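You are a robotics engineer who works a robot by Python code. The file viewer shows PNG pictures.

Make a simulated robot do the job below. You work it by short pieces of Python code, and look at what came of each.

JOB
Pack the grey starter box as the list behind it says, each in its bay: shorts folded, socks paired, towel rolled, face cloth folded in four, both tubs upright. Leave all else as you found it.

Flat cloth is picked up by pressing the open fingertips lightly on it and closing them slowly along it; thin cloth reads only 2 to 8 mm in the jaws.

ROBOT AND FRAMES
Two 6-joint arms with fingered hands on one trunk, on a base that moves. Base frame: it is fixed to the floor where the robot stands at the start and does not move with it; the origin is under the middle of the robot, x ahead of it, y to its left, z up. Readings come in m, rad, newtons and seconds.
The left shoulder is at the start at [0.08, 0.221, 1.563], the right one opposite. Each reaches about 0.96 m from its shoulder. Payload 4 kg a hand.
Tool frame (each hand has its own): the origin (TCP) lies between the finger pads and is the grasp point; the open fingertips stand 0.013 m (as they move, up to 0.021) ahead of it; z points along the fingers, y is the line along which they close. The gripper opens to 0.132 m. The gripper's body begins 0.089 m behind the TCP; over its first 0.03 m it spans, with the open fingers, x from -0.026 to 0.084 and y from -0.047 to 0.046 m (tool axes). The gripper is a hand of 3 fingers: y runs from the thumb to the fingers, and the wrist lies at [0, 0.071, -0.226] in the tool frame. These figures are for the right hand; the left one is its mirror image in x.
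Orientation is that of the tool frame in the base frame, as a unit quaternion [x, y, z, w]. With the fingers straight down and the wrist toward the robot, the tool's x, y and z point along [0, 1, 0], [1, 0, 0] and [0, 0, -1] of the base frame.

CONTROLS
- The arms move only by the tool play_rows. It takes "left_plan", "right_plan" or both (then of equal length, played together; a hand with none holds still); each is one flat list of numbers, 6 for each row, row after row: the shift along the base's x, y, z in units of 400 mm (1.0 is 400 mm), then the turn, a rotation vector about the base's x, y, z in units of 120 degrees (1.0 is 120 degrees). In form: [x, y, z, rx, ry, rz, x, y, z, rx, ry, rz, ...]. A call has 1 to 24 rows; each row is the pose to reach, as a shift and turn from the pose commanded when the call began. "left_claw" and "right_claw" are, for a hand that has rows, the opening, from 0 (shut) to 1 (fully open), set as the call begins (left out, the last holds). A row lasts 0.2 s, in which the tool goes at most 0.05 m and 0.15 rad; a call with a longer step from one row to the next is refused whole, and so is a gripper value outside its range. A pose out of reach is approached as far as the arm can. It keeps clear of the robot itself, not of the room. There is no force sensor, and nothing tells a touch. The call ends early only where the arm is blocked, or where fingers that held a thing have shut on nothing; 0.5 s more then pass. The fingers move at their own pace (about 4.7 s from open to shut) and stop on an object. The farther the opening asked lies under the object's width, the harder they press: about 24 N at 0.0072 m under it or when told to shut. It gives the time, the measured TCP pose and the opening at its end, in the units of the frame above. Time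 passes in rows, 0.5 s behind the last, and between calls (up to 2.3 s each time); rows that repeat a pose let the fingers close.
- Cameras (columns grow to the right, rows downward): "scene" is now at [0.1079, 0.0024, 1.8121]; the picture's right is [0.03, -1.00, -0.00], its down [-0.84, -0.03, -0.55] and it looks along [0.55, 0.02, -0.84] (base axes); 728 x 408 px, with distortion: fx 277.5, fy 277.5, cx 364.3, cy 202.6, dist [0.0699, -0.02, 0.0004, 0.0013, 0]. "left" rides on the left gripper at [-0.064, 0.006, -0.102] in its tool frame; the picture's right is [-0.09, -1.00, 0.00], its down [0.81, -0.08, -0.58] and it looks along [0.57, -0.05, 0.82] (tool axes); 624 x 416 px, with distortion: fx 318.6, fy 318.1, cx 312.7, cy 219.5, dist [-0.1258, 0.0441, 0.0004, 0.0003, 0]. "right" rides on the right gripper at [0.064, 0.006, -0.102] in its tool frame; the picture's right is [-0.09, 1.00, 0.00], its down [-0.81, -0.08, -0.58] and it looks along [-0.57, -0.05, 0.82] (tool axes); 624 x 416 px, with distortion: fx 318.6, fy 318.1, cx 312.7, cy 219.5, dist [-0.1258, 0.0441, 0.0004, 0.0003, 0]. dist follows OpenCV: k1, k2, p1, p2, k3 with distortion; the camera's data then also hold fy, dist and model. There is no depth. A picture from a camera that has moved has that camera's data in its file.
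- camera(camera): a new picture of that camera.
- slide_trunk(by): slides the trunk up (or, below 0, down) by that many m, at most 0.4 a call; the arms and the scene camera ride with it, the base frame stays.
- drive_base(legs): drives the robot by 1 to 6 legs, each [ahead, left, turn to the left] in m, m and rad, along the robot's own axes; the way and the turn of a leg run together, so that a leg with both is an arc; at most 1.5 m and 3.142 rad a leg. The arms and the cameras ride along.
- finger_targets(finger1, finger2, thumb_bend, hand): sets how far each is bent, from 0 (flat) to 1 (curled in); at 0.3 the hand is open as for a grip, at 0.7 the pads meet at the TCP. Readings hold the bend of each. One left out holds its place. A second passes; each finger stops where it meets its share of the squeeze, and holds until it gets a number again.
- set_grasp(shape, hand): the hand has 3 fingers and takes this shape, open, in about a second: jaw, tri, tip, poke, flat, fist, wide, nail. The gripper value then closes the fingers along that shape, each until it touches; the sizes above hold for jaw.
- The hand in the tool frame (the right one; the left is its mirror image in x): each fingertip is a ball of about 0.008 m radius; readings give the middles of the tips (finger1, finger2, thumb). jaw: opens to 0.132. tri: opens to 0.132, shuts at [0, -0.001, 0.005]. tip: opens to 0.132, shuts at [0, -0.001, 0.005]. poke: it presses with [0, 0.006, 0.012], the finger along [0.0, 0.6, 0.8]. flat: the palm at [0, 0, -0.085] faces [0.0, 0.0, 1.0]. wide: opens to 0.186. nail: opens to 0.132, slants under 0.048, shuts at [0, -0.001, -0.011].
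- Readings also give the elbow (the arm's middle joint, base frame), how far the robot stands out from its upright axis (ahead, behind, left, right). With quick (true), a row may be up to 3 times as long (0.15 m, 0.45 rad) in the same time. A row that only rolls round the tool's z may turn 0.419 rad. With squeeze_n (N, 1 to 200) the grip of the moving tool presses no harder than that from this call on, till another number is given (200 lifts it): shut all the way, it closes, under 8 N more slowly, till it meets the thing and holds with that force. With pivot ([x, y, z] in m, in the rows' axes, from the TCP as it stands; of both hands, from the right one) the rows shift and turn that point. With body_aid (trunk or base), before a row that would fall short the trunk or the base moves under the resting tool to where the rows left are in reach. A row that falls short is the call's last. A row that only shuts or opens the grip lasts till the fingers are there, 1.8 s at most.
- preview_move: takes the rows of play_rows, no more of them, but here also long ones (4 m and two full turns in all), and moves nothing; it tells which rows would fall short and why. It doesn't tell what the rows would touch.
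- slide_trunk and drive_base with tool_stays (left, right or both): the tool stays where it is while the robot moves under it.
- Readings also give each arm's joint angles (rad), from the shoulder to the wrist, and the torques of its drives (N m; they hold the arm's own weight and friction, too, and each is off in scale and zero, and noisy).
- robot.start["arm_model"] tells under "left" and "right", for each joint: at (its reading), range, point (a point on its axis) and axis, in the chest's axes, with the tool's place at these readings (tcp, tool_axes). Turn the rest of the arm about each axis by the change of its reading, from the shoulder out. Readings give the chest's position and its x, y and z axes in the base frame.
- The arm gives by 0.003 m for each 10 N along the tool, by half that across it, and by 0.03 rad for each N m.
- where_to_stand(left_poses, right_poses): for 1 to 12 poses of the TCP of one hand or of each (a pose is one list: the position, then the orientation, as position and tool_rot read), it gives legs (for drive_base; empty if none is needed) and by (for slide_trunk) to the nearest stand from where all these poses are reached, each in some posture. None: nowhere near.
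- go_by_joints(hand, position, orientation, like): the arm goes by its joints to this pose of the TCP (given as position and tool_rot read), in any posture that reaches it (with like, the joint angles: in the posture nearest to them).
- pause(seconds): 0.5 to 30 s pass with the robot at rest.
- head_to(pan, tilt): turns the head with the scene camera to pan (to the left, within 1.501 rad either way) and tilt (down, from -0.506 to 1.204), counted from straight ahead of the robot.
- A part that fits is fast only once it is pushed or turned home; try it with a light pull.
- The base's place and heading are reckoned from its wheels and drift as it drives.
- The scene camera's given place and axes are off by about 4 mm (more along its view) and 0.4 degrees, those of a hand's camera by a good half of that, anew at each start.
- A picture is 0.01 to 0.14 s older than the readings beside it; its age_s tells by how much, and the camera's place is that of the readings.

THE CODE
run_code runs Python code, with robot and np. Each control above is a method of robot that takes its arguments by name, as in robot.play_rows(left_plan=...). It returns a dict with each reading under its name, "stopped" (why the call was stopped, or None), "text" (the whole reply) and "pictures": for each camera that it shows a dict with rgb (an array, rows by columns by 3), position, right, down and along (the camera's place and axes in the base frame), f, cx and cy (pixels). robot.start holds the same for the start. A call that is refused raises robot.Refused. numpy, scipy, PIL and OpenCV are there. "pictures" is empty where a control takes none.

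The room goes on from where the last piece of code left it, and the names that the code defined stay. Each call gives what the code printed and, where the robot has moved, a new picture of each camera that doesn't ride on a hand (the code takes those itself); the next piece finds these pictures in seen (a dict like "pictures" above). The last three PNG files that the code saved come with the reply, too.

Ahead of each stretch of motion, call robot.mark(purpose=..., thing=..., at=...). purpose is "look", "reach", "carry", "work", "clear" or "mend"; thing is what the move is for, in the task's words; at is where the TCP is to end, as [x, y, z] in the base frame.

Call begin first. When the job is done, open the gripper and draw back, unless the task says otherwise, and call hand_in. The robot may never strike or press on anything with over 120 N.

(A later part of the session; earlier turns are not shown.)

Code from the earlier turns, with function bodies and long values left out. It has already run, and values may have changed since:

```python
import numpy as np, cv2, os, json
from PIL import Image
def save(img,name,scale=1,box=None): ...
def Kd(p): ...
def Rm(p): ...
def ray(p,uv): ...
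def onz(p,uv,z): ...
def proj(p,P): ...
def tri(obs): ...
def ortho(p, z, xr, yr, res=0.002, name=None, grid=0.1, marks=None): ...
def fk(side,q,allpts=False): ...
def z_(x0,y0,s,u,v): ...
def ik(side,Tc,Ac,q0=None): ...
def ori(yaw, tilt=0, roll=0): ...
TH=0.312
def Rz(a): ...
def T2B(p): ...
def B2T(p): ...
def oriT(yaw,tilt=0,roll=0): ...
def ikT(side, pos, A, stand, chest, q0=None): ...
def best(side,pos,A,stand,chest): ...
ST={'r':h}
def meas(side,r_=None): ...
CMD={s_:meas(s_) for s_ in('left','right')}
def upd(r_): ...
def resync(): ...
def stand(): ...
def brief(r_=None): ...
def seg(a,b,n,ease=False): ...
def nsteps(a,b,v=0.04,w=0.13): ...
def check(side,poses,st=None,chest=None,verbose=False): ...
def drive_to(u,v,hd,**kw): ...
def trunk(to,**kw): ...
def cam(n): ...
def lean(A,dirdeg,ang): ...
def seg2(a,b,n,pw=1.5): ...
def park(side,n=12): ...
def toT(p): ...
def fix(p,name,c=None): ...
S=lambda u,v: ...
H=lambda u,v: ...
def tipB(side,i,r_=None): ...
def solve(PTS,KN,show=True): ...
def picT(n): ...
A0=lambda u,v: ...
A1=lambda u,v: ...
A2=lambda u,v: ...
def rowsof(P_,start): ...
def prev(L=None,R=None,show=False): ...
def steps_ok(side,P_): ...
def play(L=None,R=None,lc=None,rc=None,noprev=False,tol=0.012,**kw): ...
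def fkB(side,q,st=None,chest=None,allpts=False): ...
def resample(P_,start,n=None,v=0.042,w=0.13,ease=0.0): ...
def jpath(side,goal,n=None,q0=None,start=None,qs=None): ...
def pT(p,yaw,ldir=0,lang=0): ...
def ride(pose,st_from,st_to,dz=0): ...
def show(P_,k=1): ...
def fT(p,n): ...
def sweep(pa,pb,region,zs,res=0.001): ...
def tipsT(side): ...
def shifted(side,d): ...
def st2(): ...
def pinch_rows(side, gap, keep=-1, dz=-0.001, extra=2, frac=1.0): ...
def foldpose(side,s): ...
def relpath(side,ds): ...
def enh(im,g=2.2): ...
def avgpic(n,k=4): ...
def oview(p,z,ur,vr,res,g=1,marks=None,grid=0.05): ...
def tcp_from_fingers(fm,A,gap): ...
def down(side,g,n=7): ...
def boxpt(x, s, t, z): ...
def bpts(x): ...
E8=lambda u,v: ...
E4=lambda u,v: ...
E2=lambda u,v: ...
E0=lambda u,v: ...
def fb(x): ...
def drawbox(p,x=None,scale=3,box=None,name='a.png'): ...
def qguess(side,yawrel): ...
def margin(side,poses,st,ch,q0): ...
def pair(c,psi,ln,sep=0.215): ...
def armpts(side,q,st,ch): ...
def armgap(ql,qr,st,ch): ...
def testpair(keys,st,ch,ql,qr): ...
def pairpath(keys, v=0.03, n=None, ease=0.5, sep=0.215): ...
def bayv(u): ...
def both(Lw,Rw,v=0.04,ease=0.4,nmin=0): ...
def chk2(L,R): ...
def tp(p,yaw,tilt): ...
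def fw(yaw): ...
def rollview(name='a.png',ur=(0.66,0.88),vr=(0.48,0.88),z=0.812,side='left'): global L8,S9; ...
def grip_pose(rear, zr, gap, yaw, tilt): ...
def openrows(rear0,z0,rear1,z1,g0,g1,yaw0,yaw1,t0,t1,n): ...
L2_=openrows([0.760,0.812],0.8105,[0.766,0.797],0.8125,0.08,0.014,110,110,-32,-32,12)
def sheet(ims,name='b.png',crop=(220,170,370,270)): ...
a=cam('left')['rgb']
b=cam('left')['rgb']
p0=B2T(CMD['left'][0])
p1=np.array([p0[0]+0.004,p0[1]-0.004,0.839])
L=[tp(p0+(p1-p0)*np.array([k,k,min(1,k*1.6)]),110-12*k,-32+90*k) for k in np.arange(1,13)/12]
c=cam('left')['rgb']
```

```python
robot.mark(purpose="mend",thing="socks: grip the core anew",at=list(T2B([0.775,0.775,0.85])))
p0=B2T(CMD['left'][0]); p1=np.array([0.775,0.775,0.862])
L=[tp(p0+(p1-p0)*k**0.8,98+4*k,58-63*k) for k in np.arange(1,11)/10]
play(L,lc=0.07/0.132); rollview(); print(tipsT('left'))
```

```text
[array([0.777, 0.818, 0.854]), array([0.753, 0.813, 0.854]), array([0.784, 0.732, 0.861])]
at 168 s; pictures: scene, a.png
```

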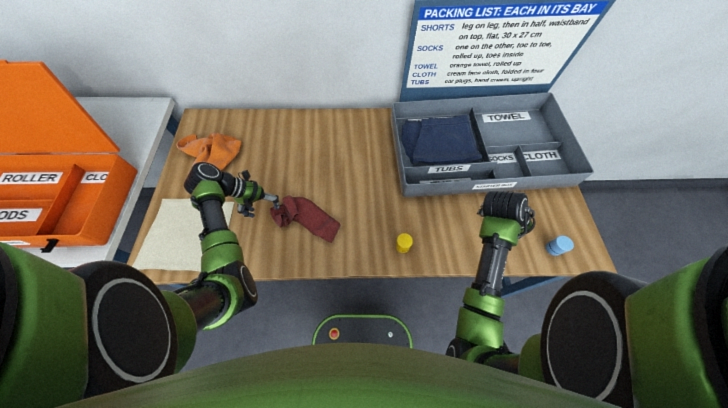

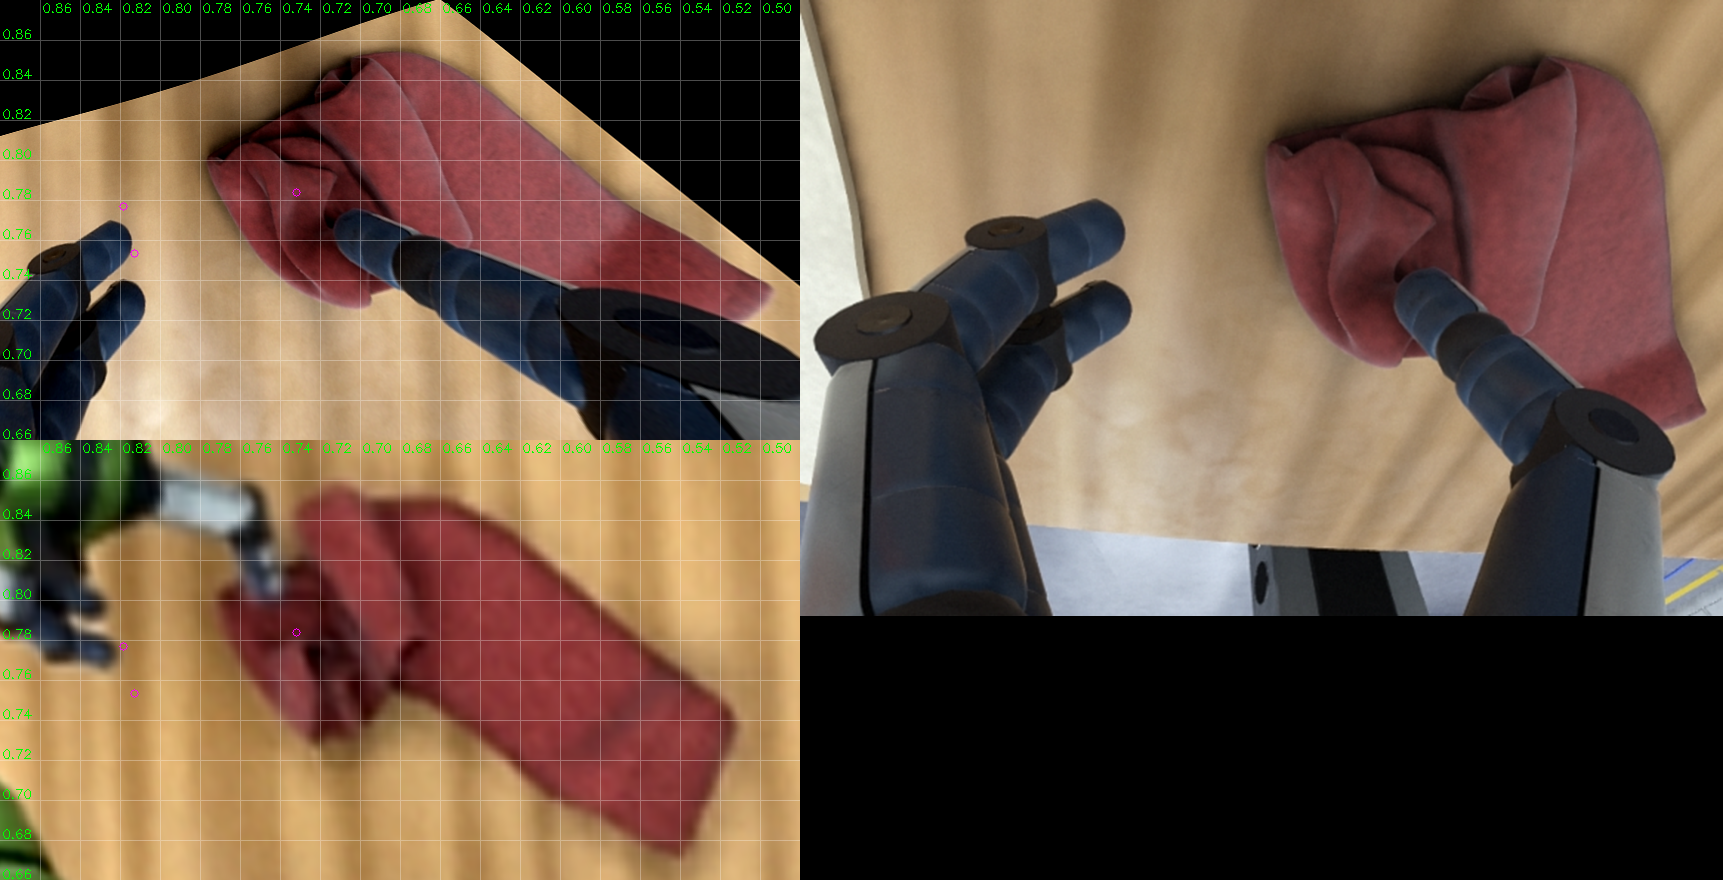

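```python
L=openrows([0.765,0.8155],0.854,[0.7555,0.779],0.846,0.07,0.062,102,114,-5,-13,3)
L+=openrows([0.7555,0.779],0.846,[0.7555,0.779],0.8100,0.062,0.062,114,114,-13,-13,4)
L2_=openrows([0.7555,0.779],0.8100,[0.7635,0.761],0.8105,0.062,0.008,114,114,-13,-20,10); L2_+=[L2_[-1]]*2
check('left',L+L2_)
play(L,lc=0.062/0.132); a=cam('left')['rgb']; play(L2_,lc=0); b=cam('left')['rgb']
p0=B2T(CMD['left'][0]); print(p0,ST['r']['left_finger_gap'],ST['r']['left_fingertips'])
sheet([a,b])
```

```text
left worst 0.0 jump 0.05 min [ 0.49  0.14  0.    1.11  0.81 -1.68  1.27] max [ 0.57  0.2   0.    1.35  1.03 -1.52  1.47]
[0.767 0.753 0.82 ] 0.0 [[-0.0119, 0.0057, 0.0055], [0.0126, 0.0057, 0.0057], [-0.0002, -0.0103, 0.0043]]
at 173 s; pictures: scene, b.png
```

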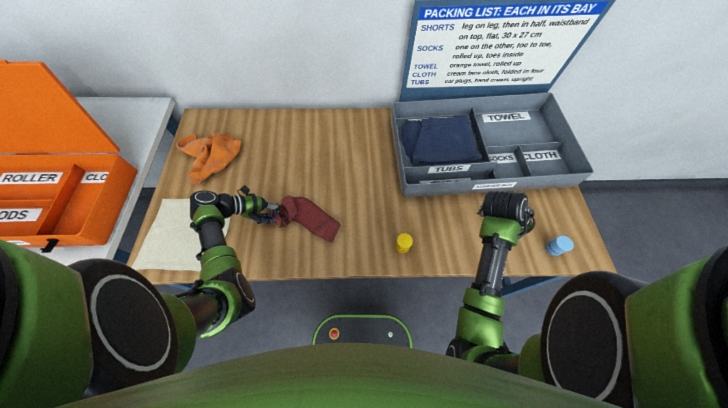

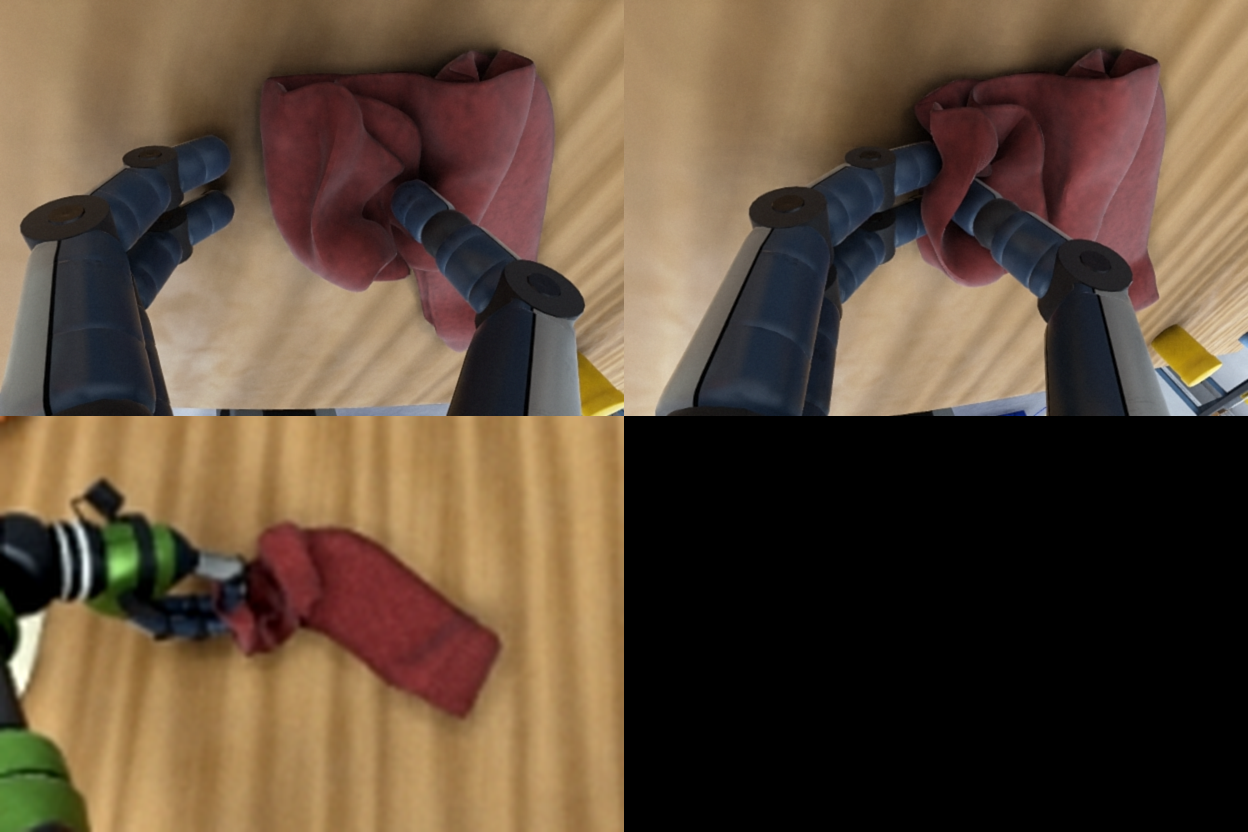

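```python
robot.mark(purpose="work",thing="socks: roll up from the toes",at=list(T2B([0.78,0.73,0.835])))
L=resample([tp([0.760,0.775,0.830],112,-18),tp([0.752,0.805,0.840],110,-12),tp([0.752,0.812,0.852],108,-2),tp([0.757,0.795,0.864],106,10)],CMD['left'],v=0.014,ease=0.2); check('left',L)
play(L); rollview()
```

```text
left worst 0.0 jump 0.11 min [ 0.41  0.16  0.    1.12  0.52 -1.68  1.27] max [ 0.62  0.22  0.    1.43  1.   -1.59  1.47]
at 175 s; pictures: scene, a.png
```

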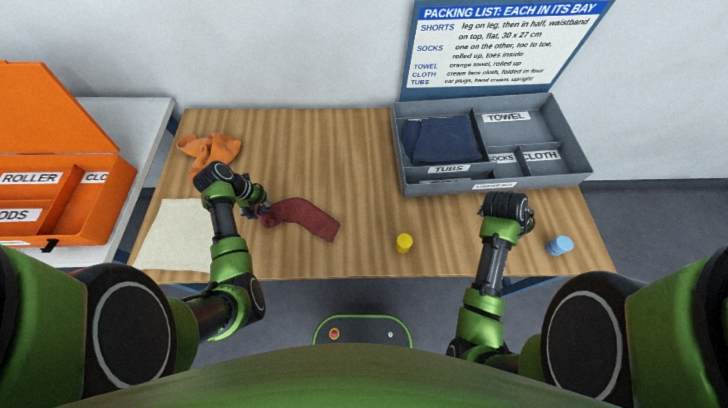

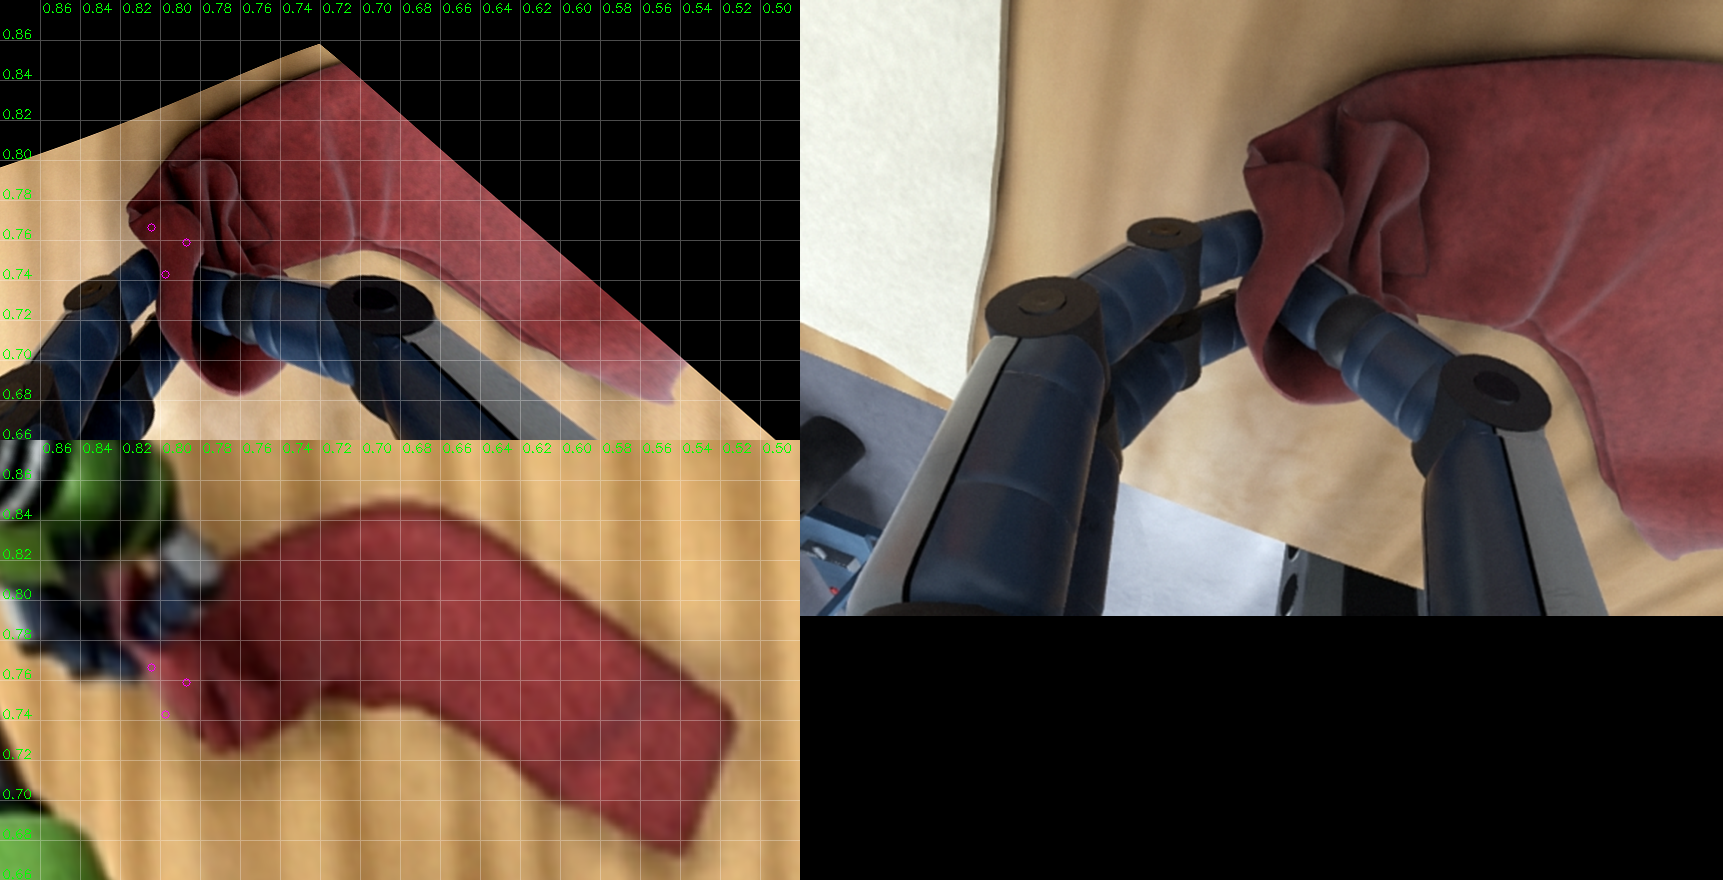

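```python
L=resample([tp([0.766,0.770,0.870],105,20),tp([0.774,0.745,0.860],103,32),tp([0.779,0.728,0.843],101,40),tp([0.780,0.725,0.831],100,42)],CMD['left'],v=0.013,ease=0.2); check('left',L)
play(L); a=cam('left')['rgb']
p0=B2T(CMD['left'][0])
L=[tp(p0+[0,dv,z],100,t) for dv,z,t in[(0,0.001,40),(0,0.003,37),(0,0.005,33),(0,0.008,28),(0,0.013,22),(0.002,0.021,15),(0.005,0.03,8),(0.01,0.038,1),(0.015,0.042,-5)]]
play(L,lc=0.045/0.132); rollview(); save(a,'b.png',1.3); print(tipsT('left'))
```

```text
left worst 0.0 jump 0.1 min [-0.05  0.15  0.    1.19 -0.03 -1.63  1.52] max [ 0.35  0.23  0.    1.46  0.46 -1.42  1.8 ]
[array([0.788, 0.773, 0.866]), array([0.763, 0.768, 0.865]), array([0.785, 0.709, 0.872])]
at 179 s; pictures: scene, a.png, b.png
```

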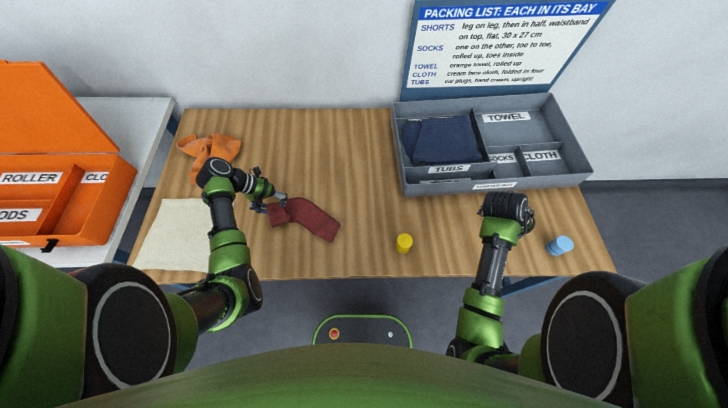

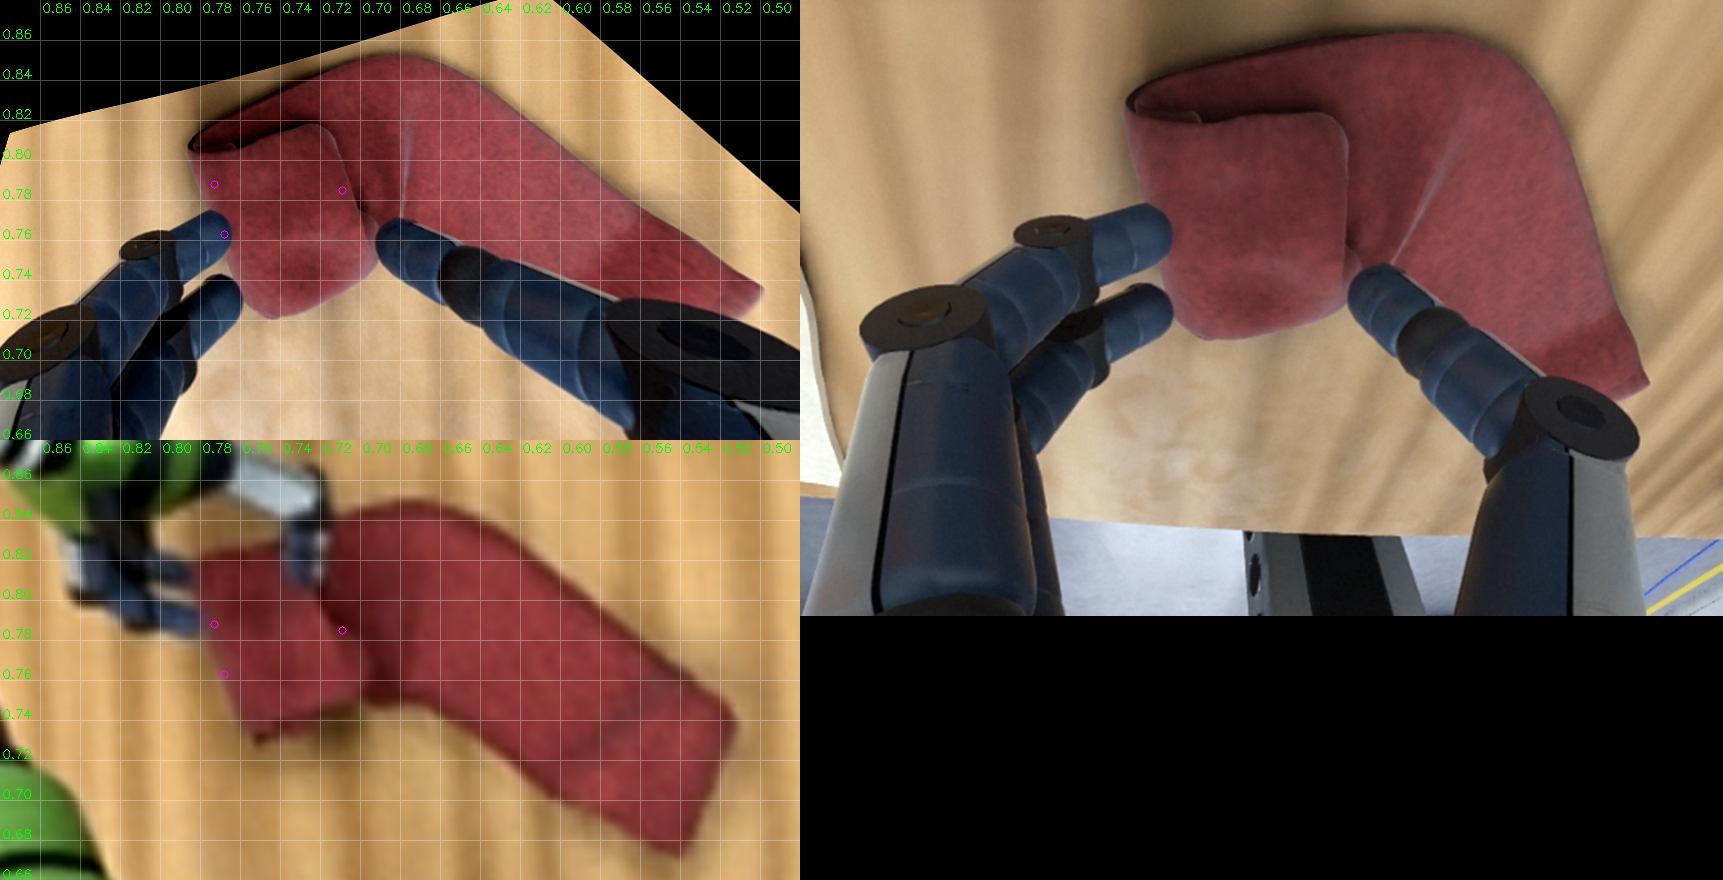

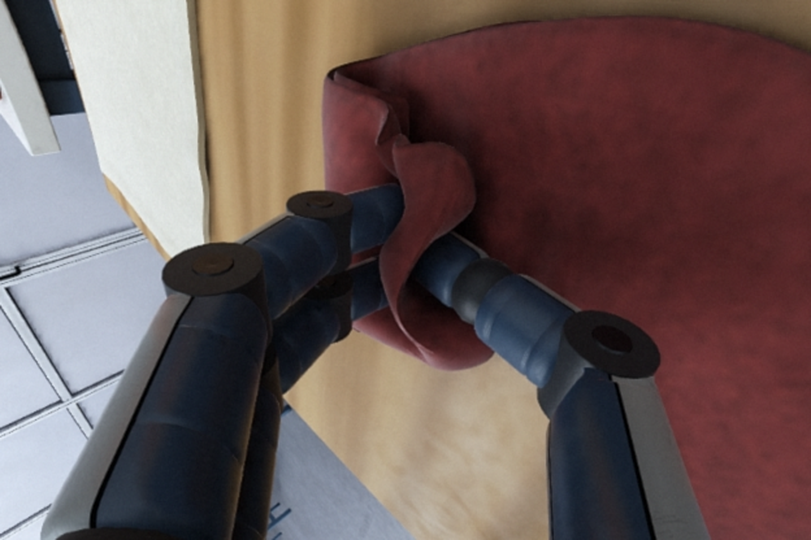

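```python
def rear_now(side='left'): 
    t=tipsT(side); return (t[0]+t[1])/2
def nose_pinch(nose,yaw,gap=0.032,tilt=-20,back=0.014,adv=0.016,side='left',zr=0.8095):
    f=fw(yaw)[:2]; r0=np.array(nose)-f*back; r1=r0+f*adv
    g=grip_pose(r0,zr,gap,yaw,tilt)
    L=resample([grip_pose(r0-f*0.004,0.845,gap,yaw,tilt+3),grip_pose(r0,0.82,gap,yaw,tilt),g],CMD[side],v=0.016,ease=0.3)
    n=int(np.ceil(gap/0.0056)); L2_=openrows(r0,zr,r1,zr,gap,0.004,yaw,yaw,tilt,tilt,n); L2_+=[L2_[-1]]
    return L,L2_
L,L2_=nose_pinch([0.777,0.772],107); check('left',L+L2_)
play(L,lc=0.032/0.132); a=cam('left')['rgb']; play(L2_,lc=0); b=cam('left')['rgb']; print(B2T(CMD['left'][0]),ST['r']['left_fingertips'])
sheet([a,b])
```

```text
left worst 0.0 jump 0.1 min [ 0.46  0.22  0.    0.93  0.84 -1.71  1.16] max [ 0.58  0.32  0.    1.29  0.99 -1.63  1.37]
[0.78  0.763 0.818] [[-0.0119, 0.0059, 0.006], [0.0117, 0.0063, 0.0058], [0.0006, -0.0149, 0.005]]
at 183 s; pictures: scene, b.png
```

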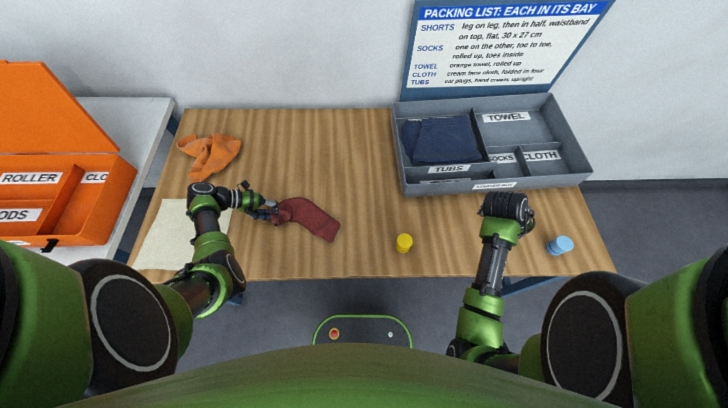

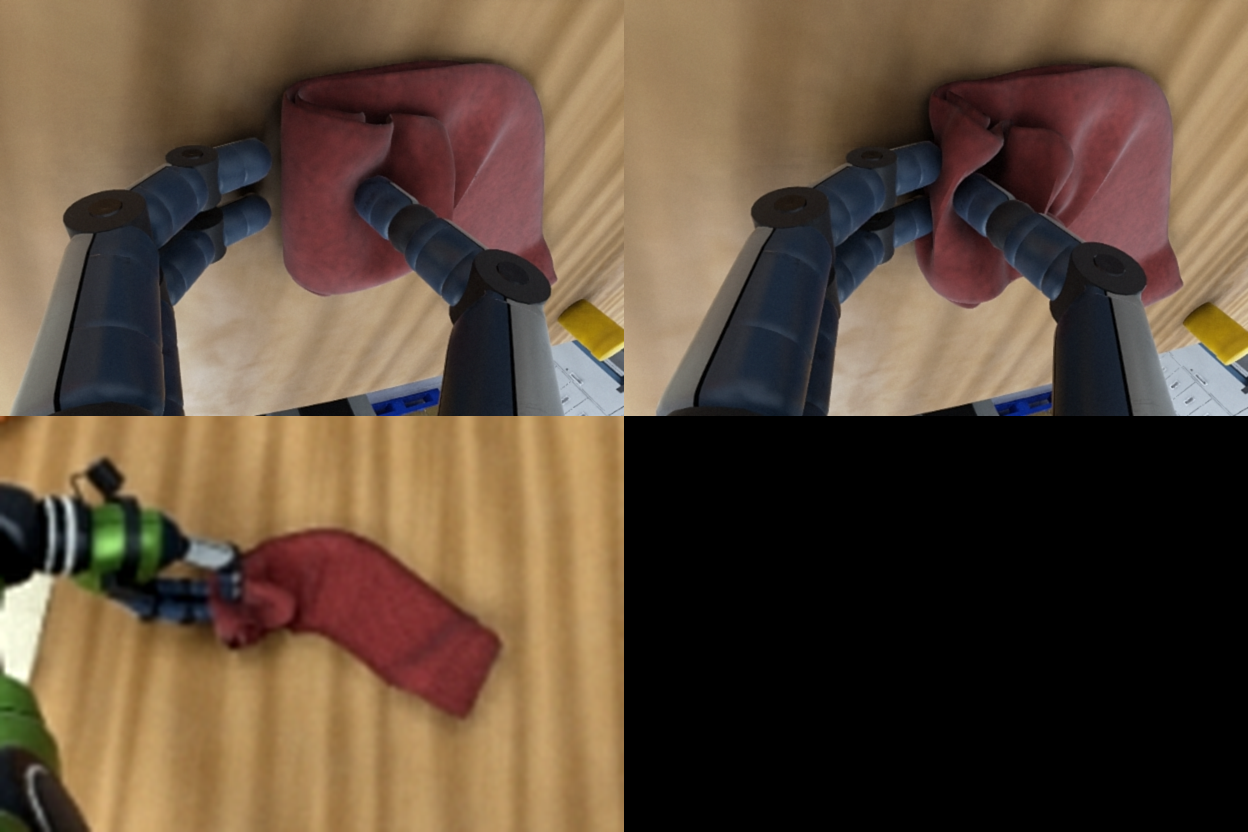

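```python
L=resample([tp([0.779,0.765,0.840],105,-6),tp([0.781,0.752,0.865],99,14),tp([0.785,0.725,0.878],90,32)],CMD['left'],v=0.014,ease=0.2); check('left',L)
play(L); rollview()
```

```text
left worst 0.0 jump 0.11 min [ 0.04  0.16  0.    1.06  0.14 -1.63  1.24] max [ 0.53  0.28  0.    1.45  0.92 -1.62  1.55]
at 186 s; pictures: scene, a.png
```

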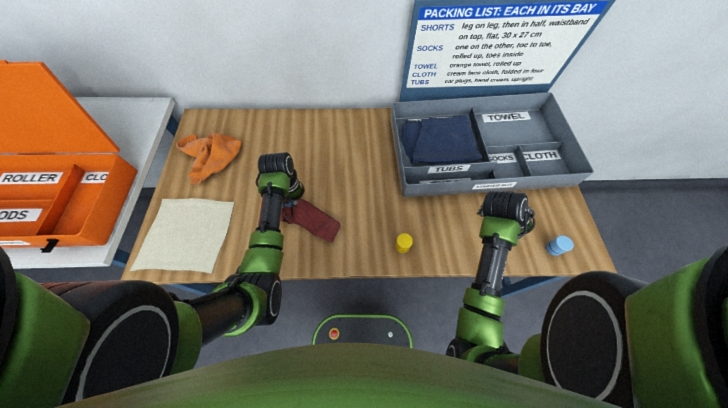

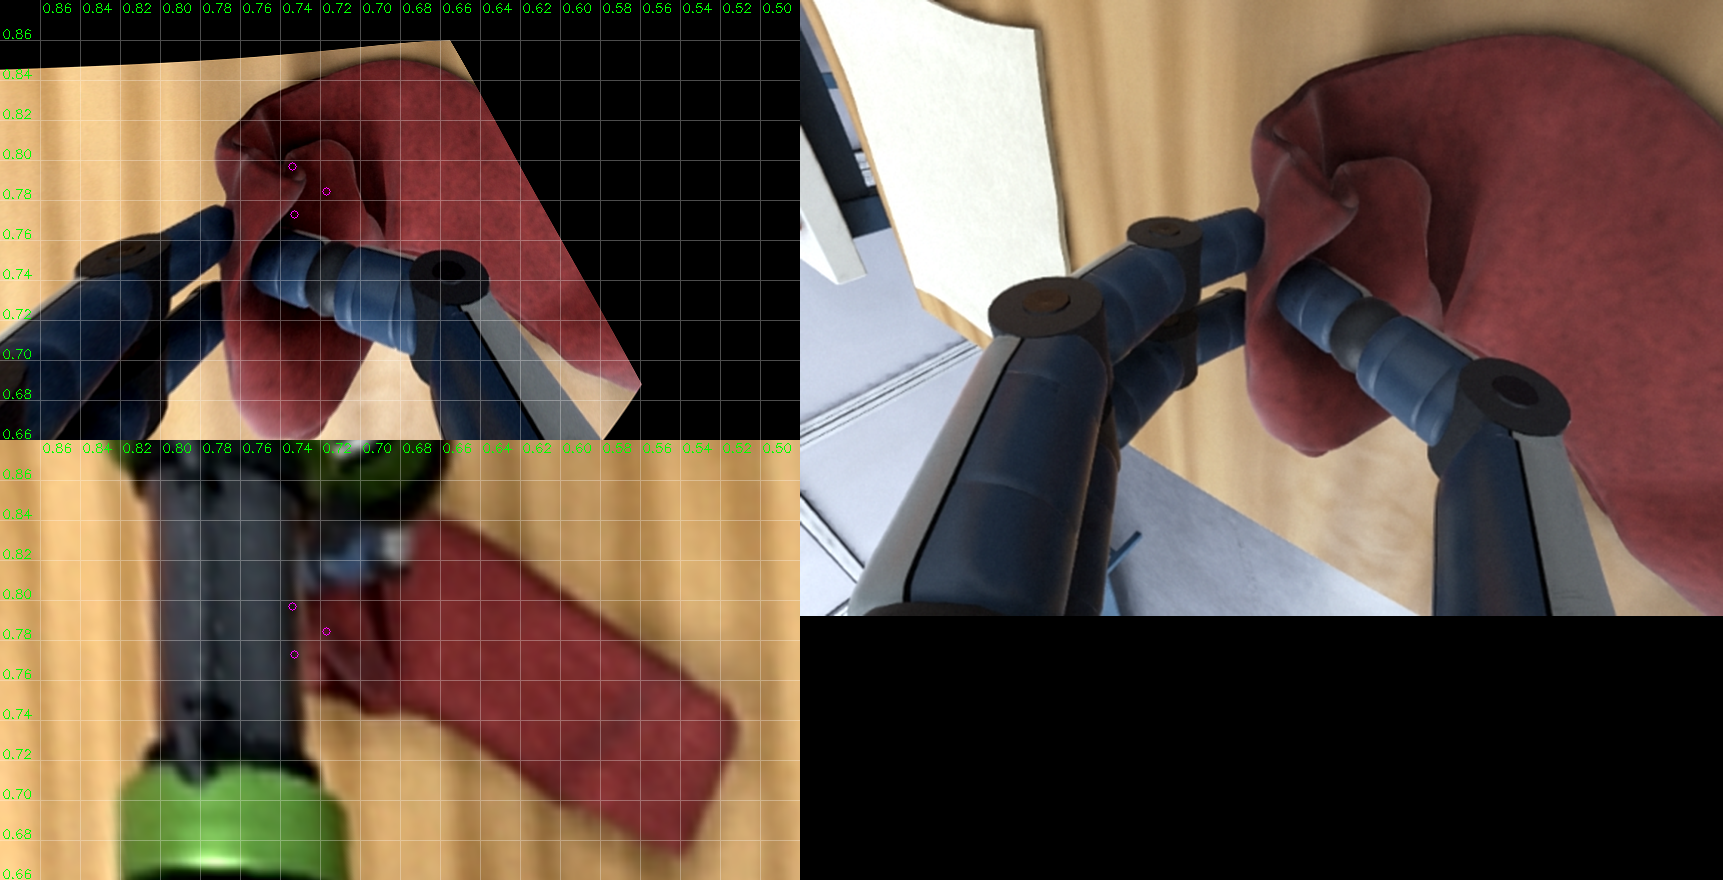

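```python
L=resample([tp([0.788,0.710,0.866],84,40),tp([0.789,0.686,0.856],75,46),tp([0.787,0.670,0.843],69,48),tp([0.785,0.666,0.834],67,48)],CMD['left'],v=0.013,ease=0.2); check('left',L)
play(L); a=cam('left')['rgb']
def release_up(yaw,t0,side='left',dz=0.042,back=0.02):
    p0=B2T(CMD[side][0]); f=fw(yaw)
    return [tp(p0-f*back*b+[0,0,z*dz/0.042],yaw,t0+(-5-t0)*k) for b,z,k in[(0,0.001,0.04),(0,0.003,0.11),(0,0.005,0.2),(0,0.008,0.31),(0,0.013,0.44),(0.13,0.021,0.58),(0.35,0.03,0.72),(0.68,0.038,0.86),(1,0.042,1)]]
L=release_up(67,48); check('left',L)
play(L,lc=0.04/0.132); rollview(); save(a,'b.png',1.3); print(tipsT('left'))
```

```text
left worst 0.0 jump 0.07 min [-0.24  0.09  0.    1.34 -0.14 -1.59  1.43] max [-0.02  0.15  0.    1.43  0.07 -1.41  1.54]
left worst 0.0 jump 0.11 min [-0.22  0.09  0.    1.18 -0.1  -1.96  1.05] max [ 0.24  0.33  0.    1.41  0.66 -1.43  1.4 ]
[array([0.814, 0.706, 0.869]), array([0.792, 0.714, 0.869]), array([0.78 , 0.658, 0.875])]
at 190 s; pictures: scene, a.png, b.png
```

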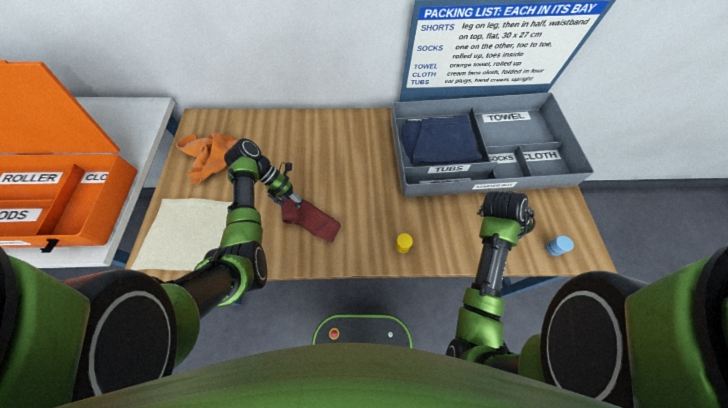

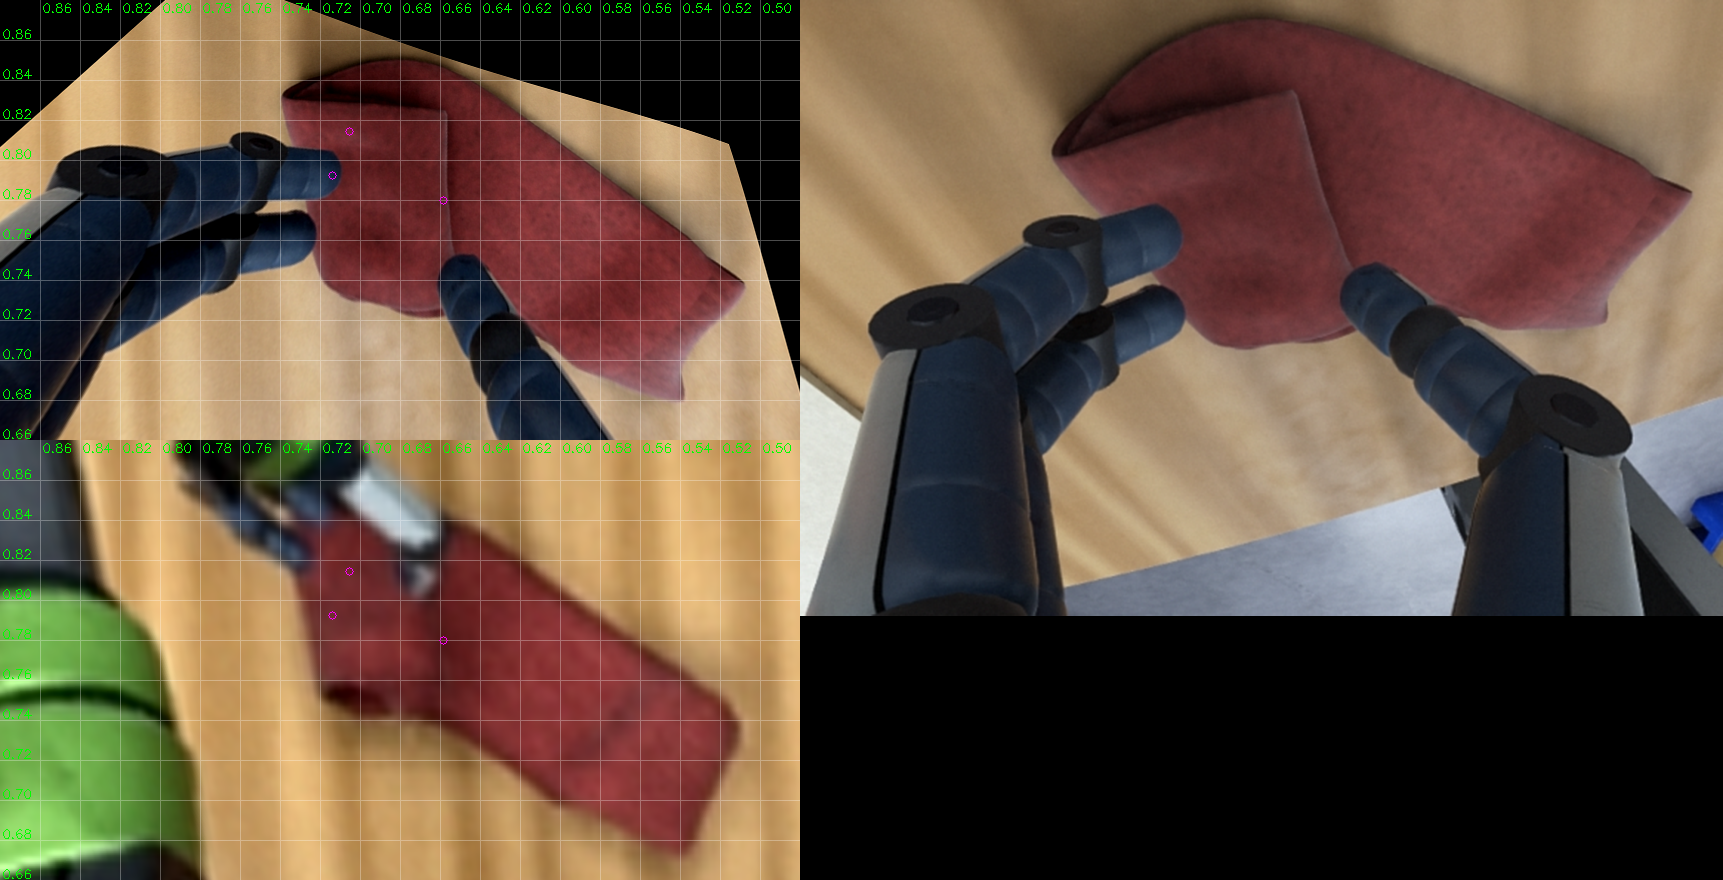

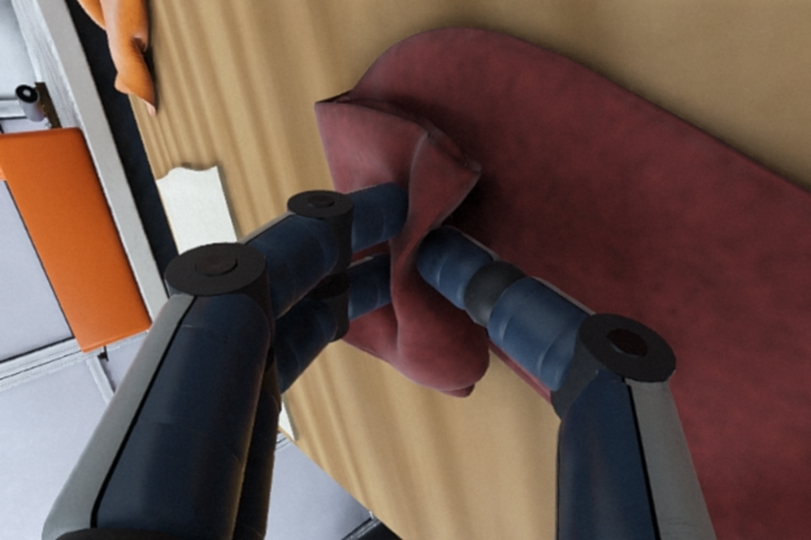

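```python
L,L2_=nose_pinch([0.79,0.728],99,gap=0.036); check('left',L+L2_)
play(L,lc=0.036/0.132); a=cam('left')['rgb']; play(L2_,lc=0); b=cam('left')['rgb']; print(B2T(CMD['left'][0]),ST['r']['left_fingertips'])
L=resample([tp([0.792,0.718,0.842],97,-5),tp([0.792,0.703,0.866],90,14),tp([0.787,0.675,0.880],80,32)],CMD['left'],v=0.014,ease=0.2); check('left',L)
play(L); c=cam('left')['rgb']; sheet([a,b,c]); rollview()
```

```text
left worst 0.0 jump 0.09 min [ 0.27  0.28  0.    0.89  0.71 -1.93  1.09] max [ 0.47  0.34  0.    1.17  0.98 -1.65  1.27]
[0.791 0.719 0.818] [[-0.0118, 0.0045, 0.0062], [0.0117, 0.0037, 0.0065], [0.0004, -0.0107, 0.0042]]
left worst 0.0 jump 0.11 min [-0.08  0.14  0.    1.03  0.14 -1.65  1.21] max [ 0.42  0.3   0.    1.49  0.91 -1.64  1.49]
at 197 s; pictures: scene, b.png, a.png
```

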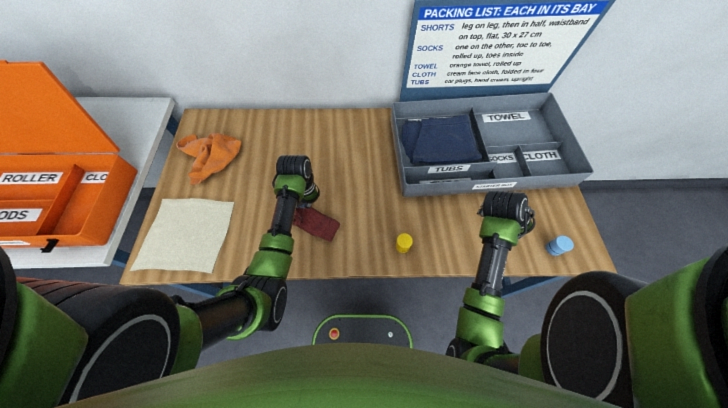

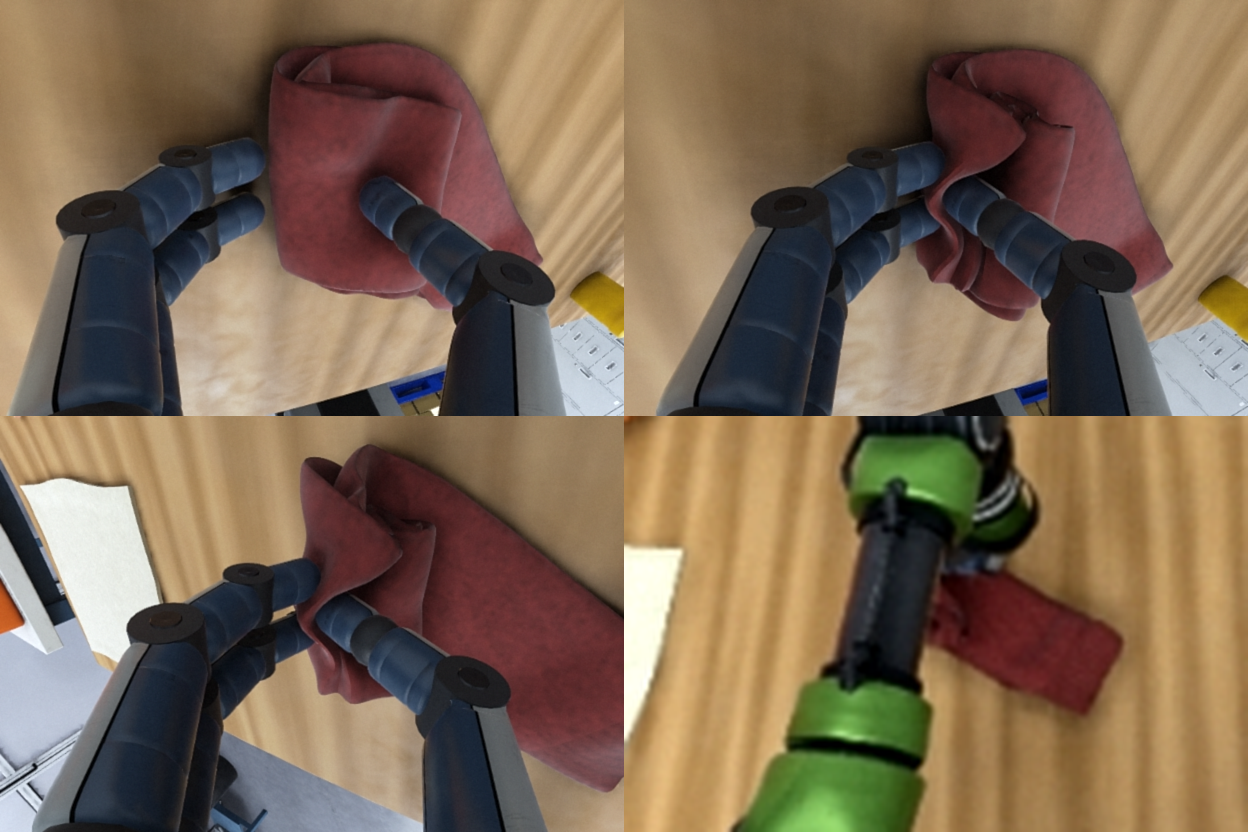

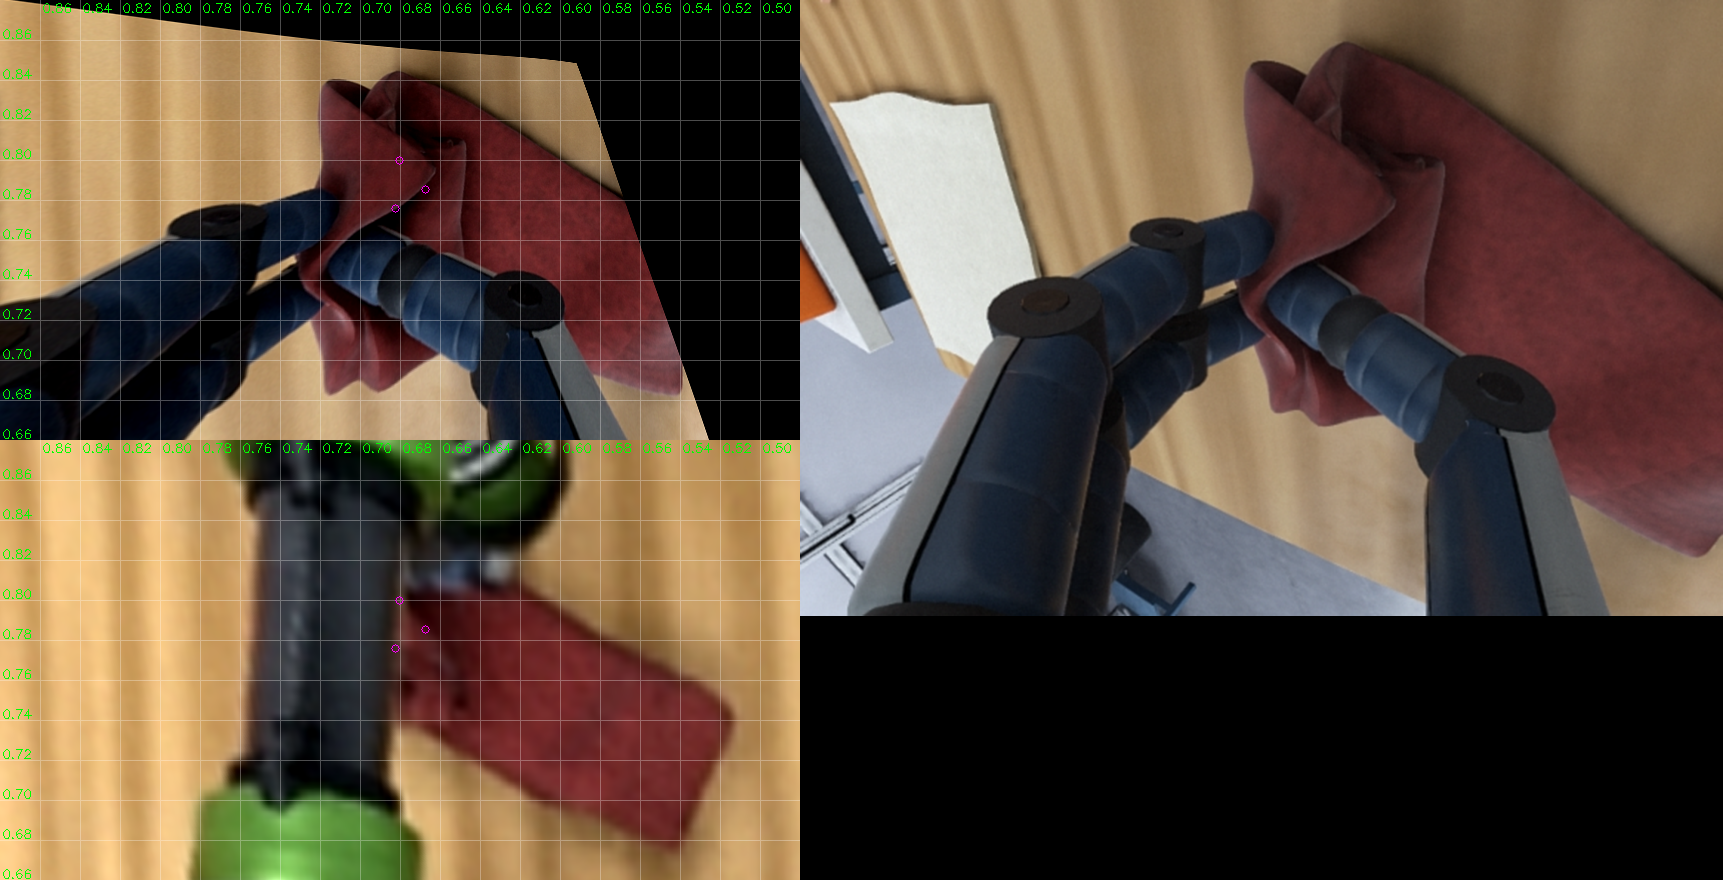

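```python
L=resample([tp([0.779,0.652,0.876],72,40),tp([0.767,0.626,0.862],64,46),tp([0.758,0.610,0.847],60,48),tp([0.756,0.607,0.838],60,48)],CMD['left'],v=0.013,ease=0.2); check('left',L)
play(L); a=cam('left')['rgb']
L=release_up(60,48); 
L=[(p_,Rz(TH)@lean(B2T(A.T).T,0,6*(i+1)/9)) for i,(p_,A) in enumerate(L)]; check('left',L)
play(L,lc=0.04/0.132); rollview(ur=(0.64,0.86),vr=(0.42,0.82)); save(a,'b.png',1.3); print(tipsT('left'))
```

```text
left worst 0.0 jump 0.06 min [-0.4   0.02  0.    1.43 -0.14 -1.62  1.45] max [-0.13  0.12  0.    1.5   0.09 -1.44  1.48]
left worst 0.0 jump 0.12 min [-0.38  0.01  0.    1.42 -0.11 -1.94  1.04] max [ 0.12  0.18  0.    1.56  0.67 -1.44  1.44]
[array([0.791, 0.642, 0.875]), array([0.771, 0.654, 0.873]), array([0.751, 0.598, 0.876])]
at 202 s; pictures: scene, a.png, b.png
```

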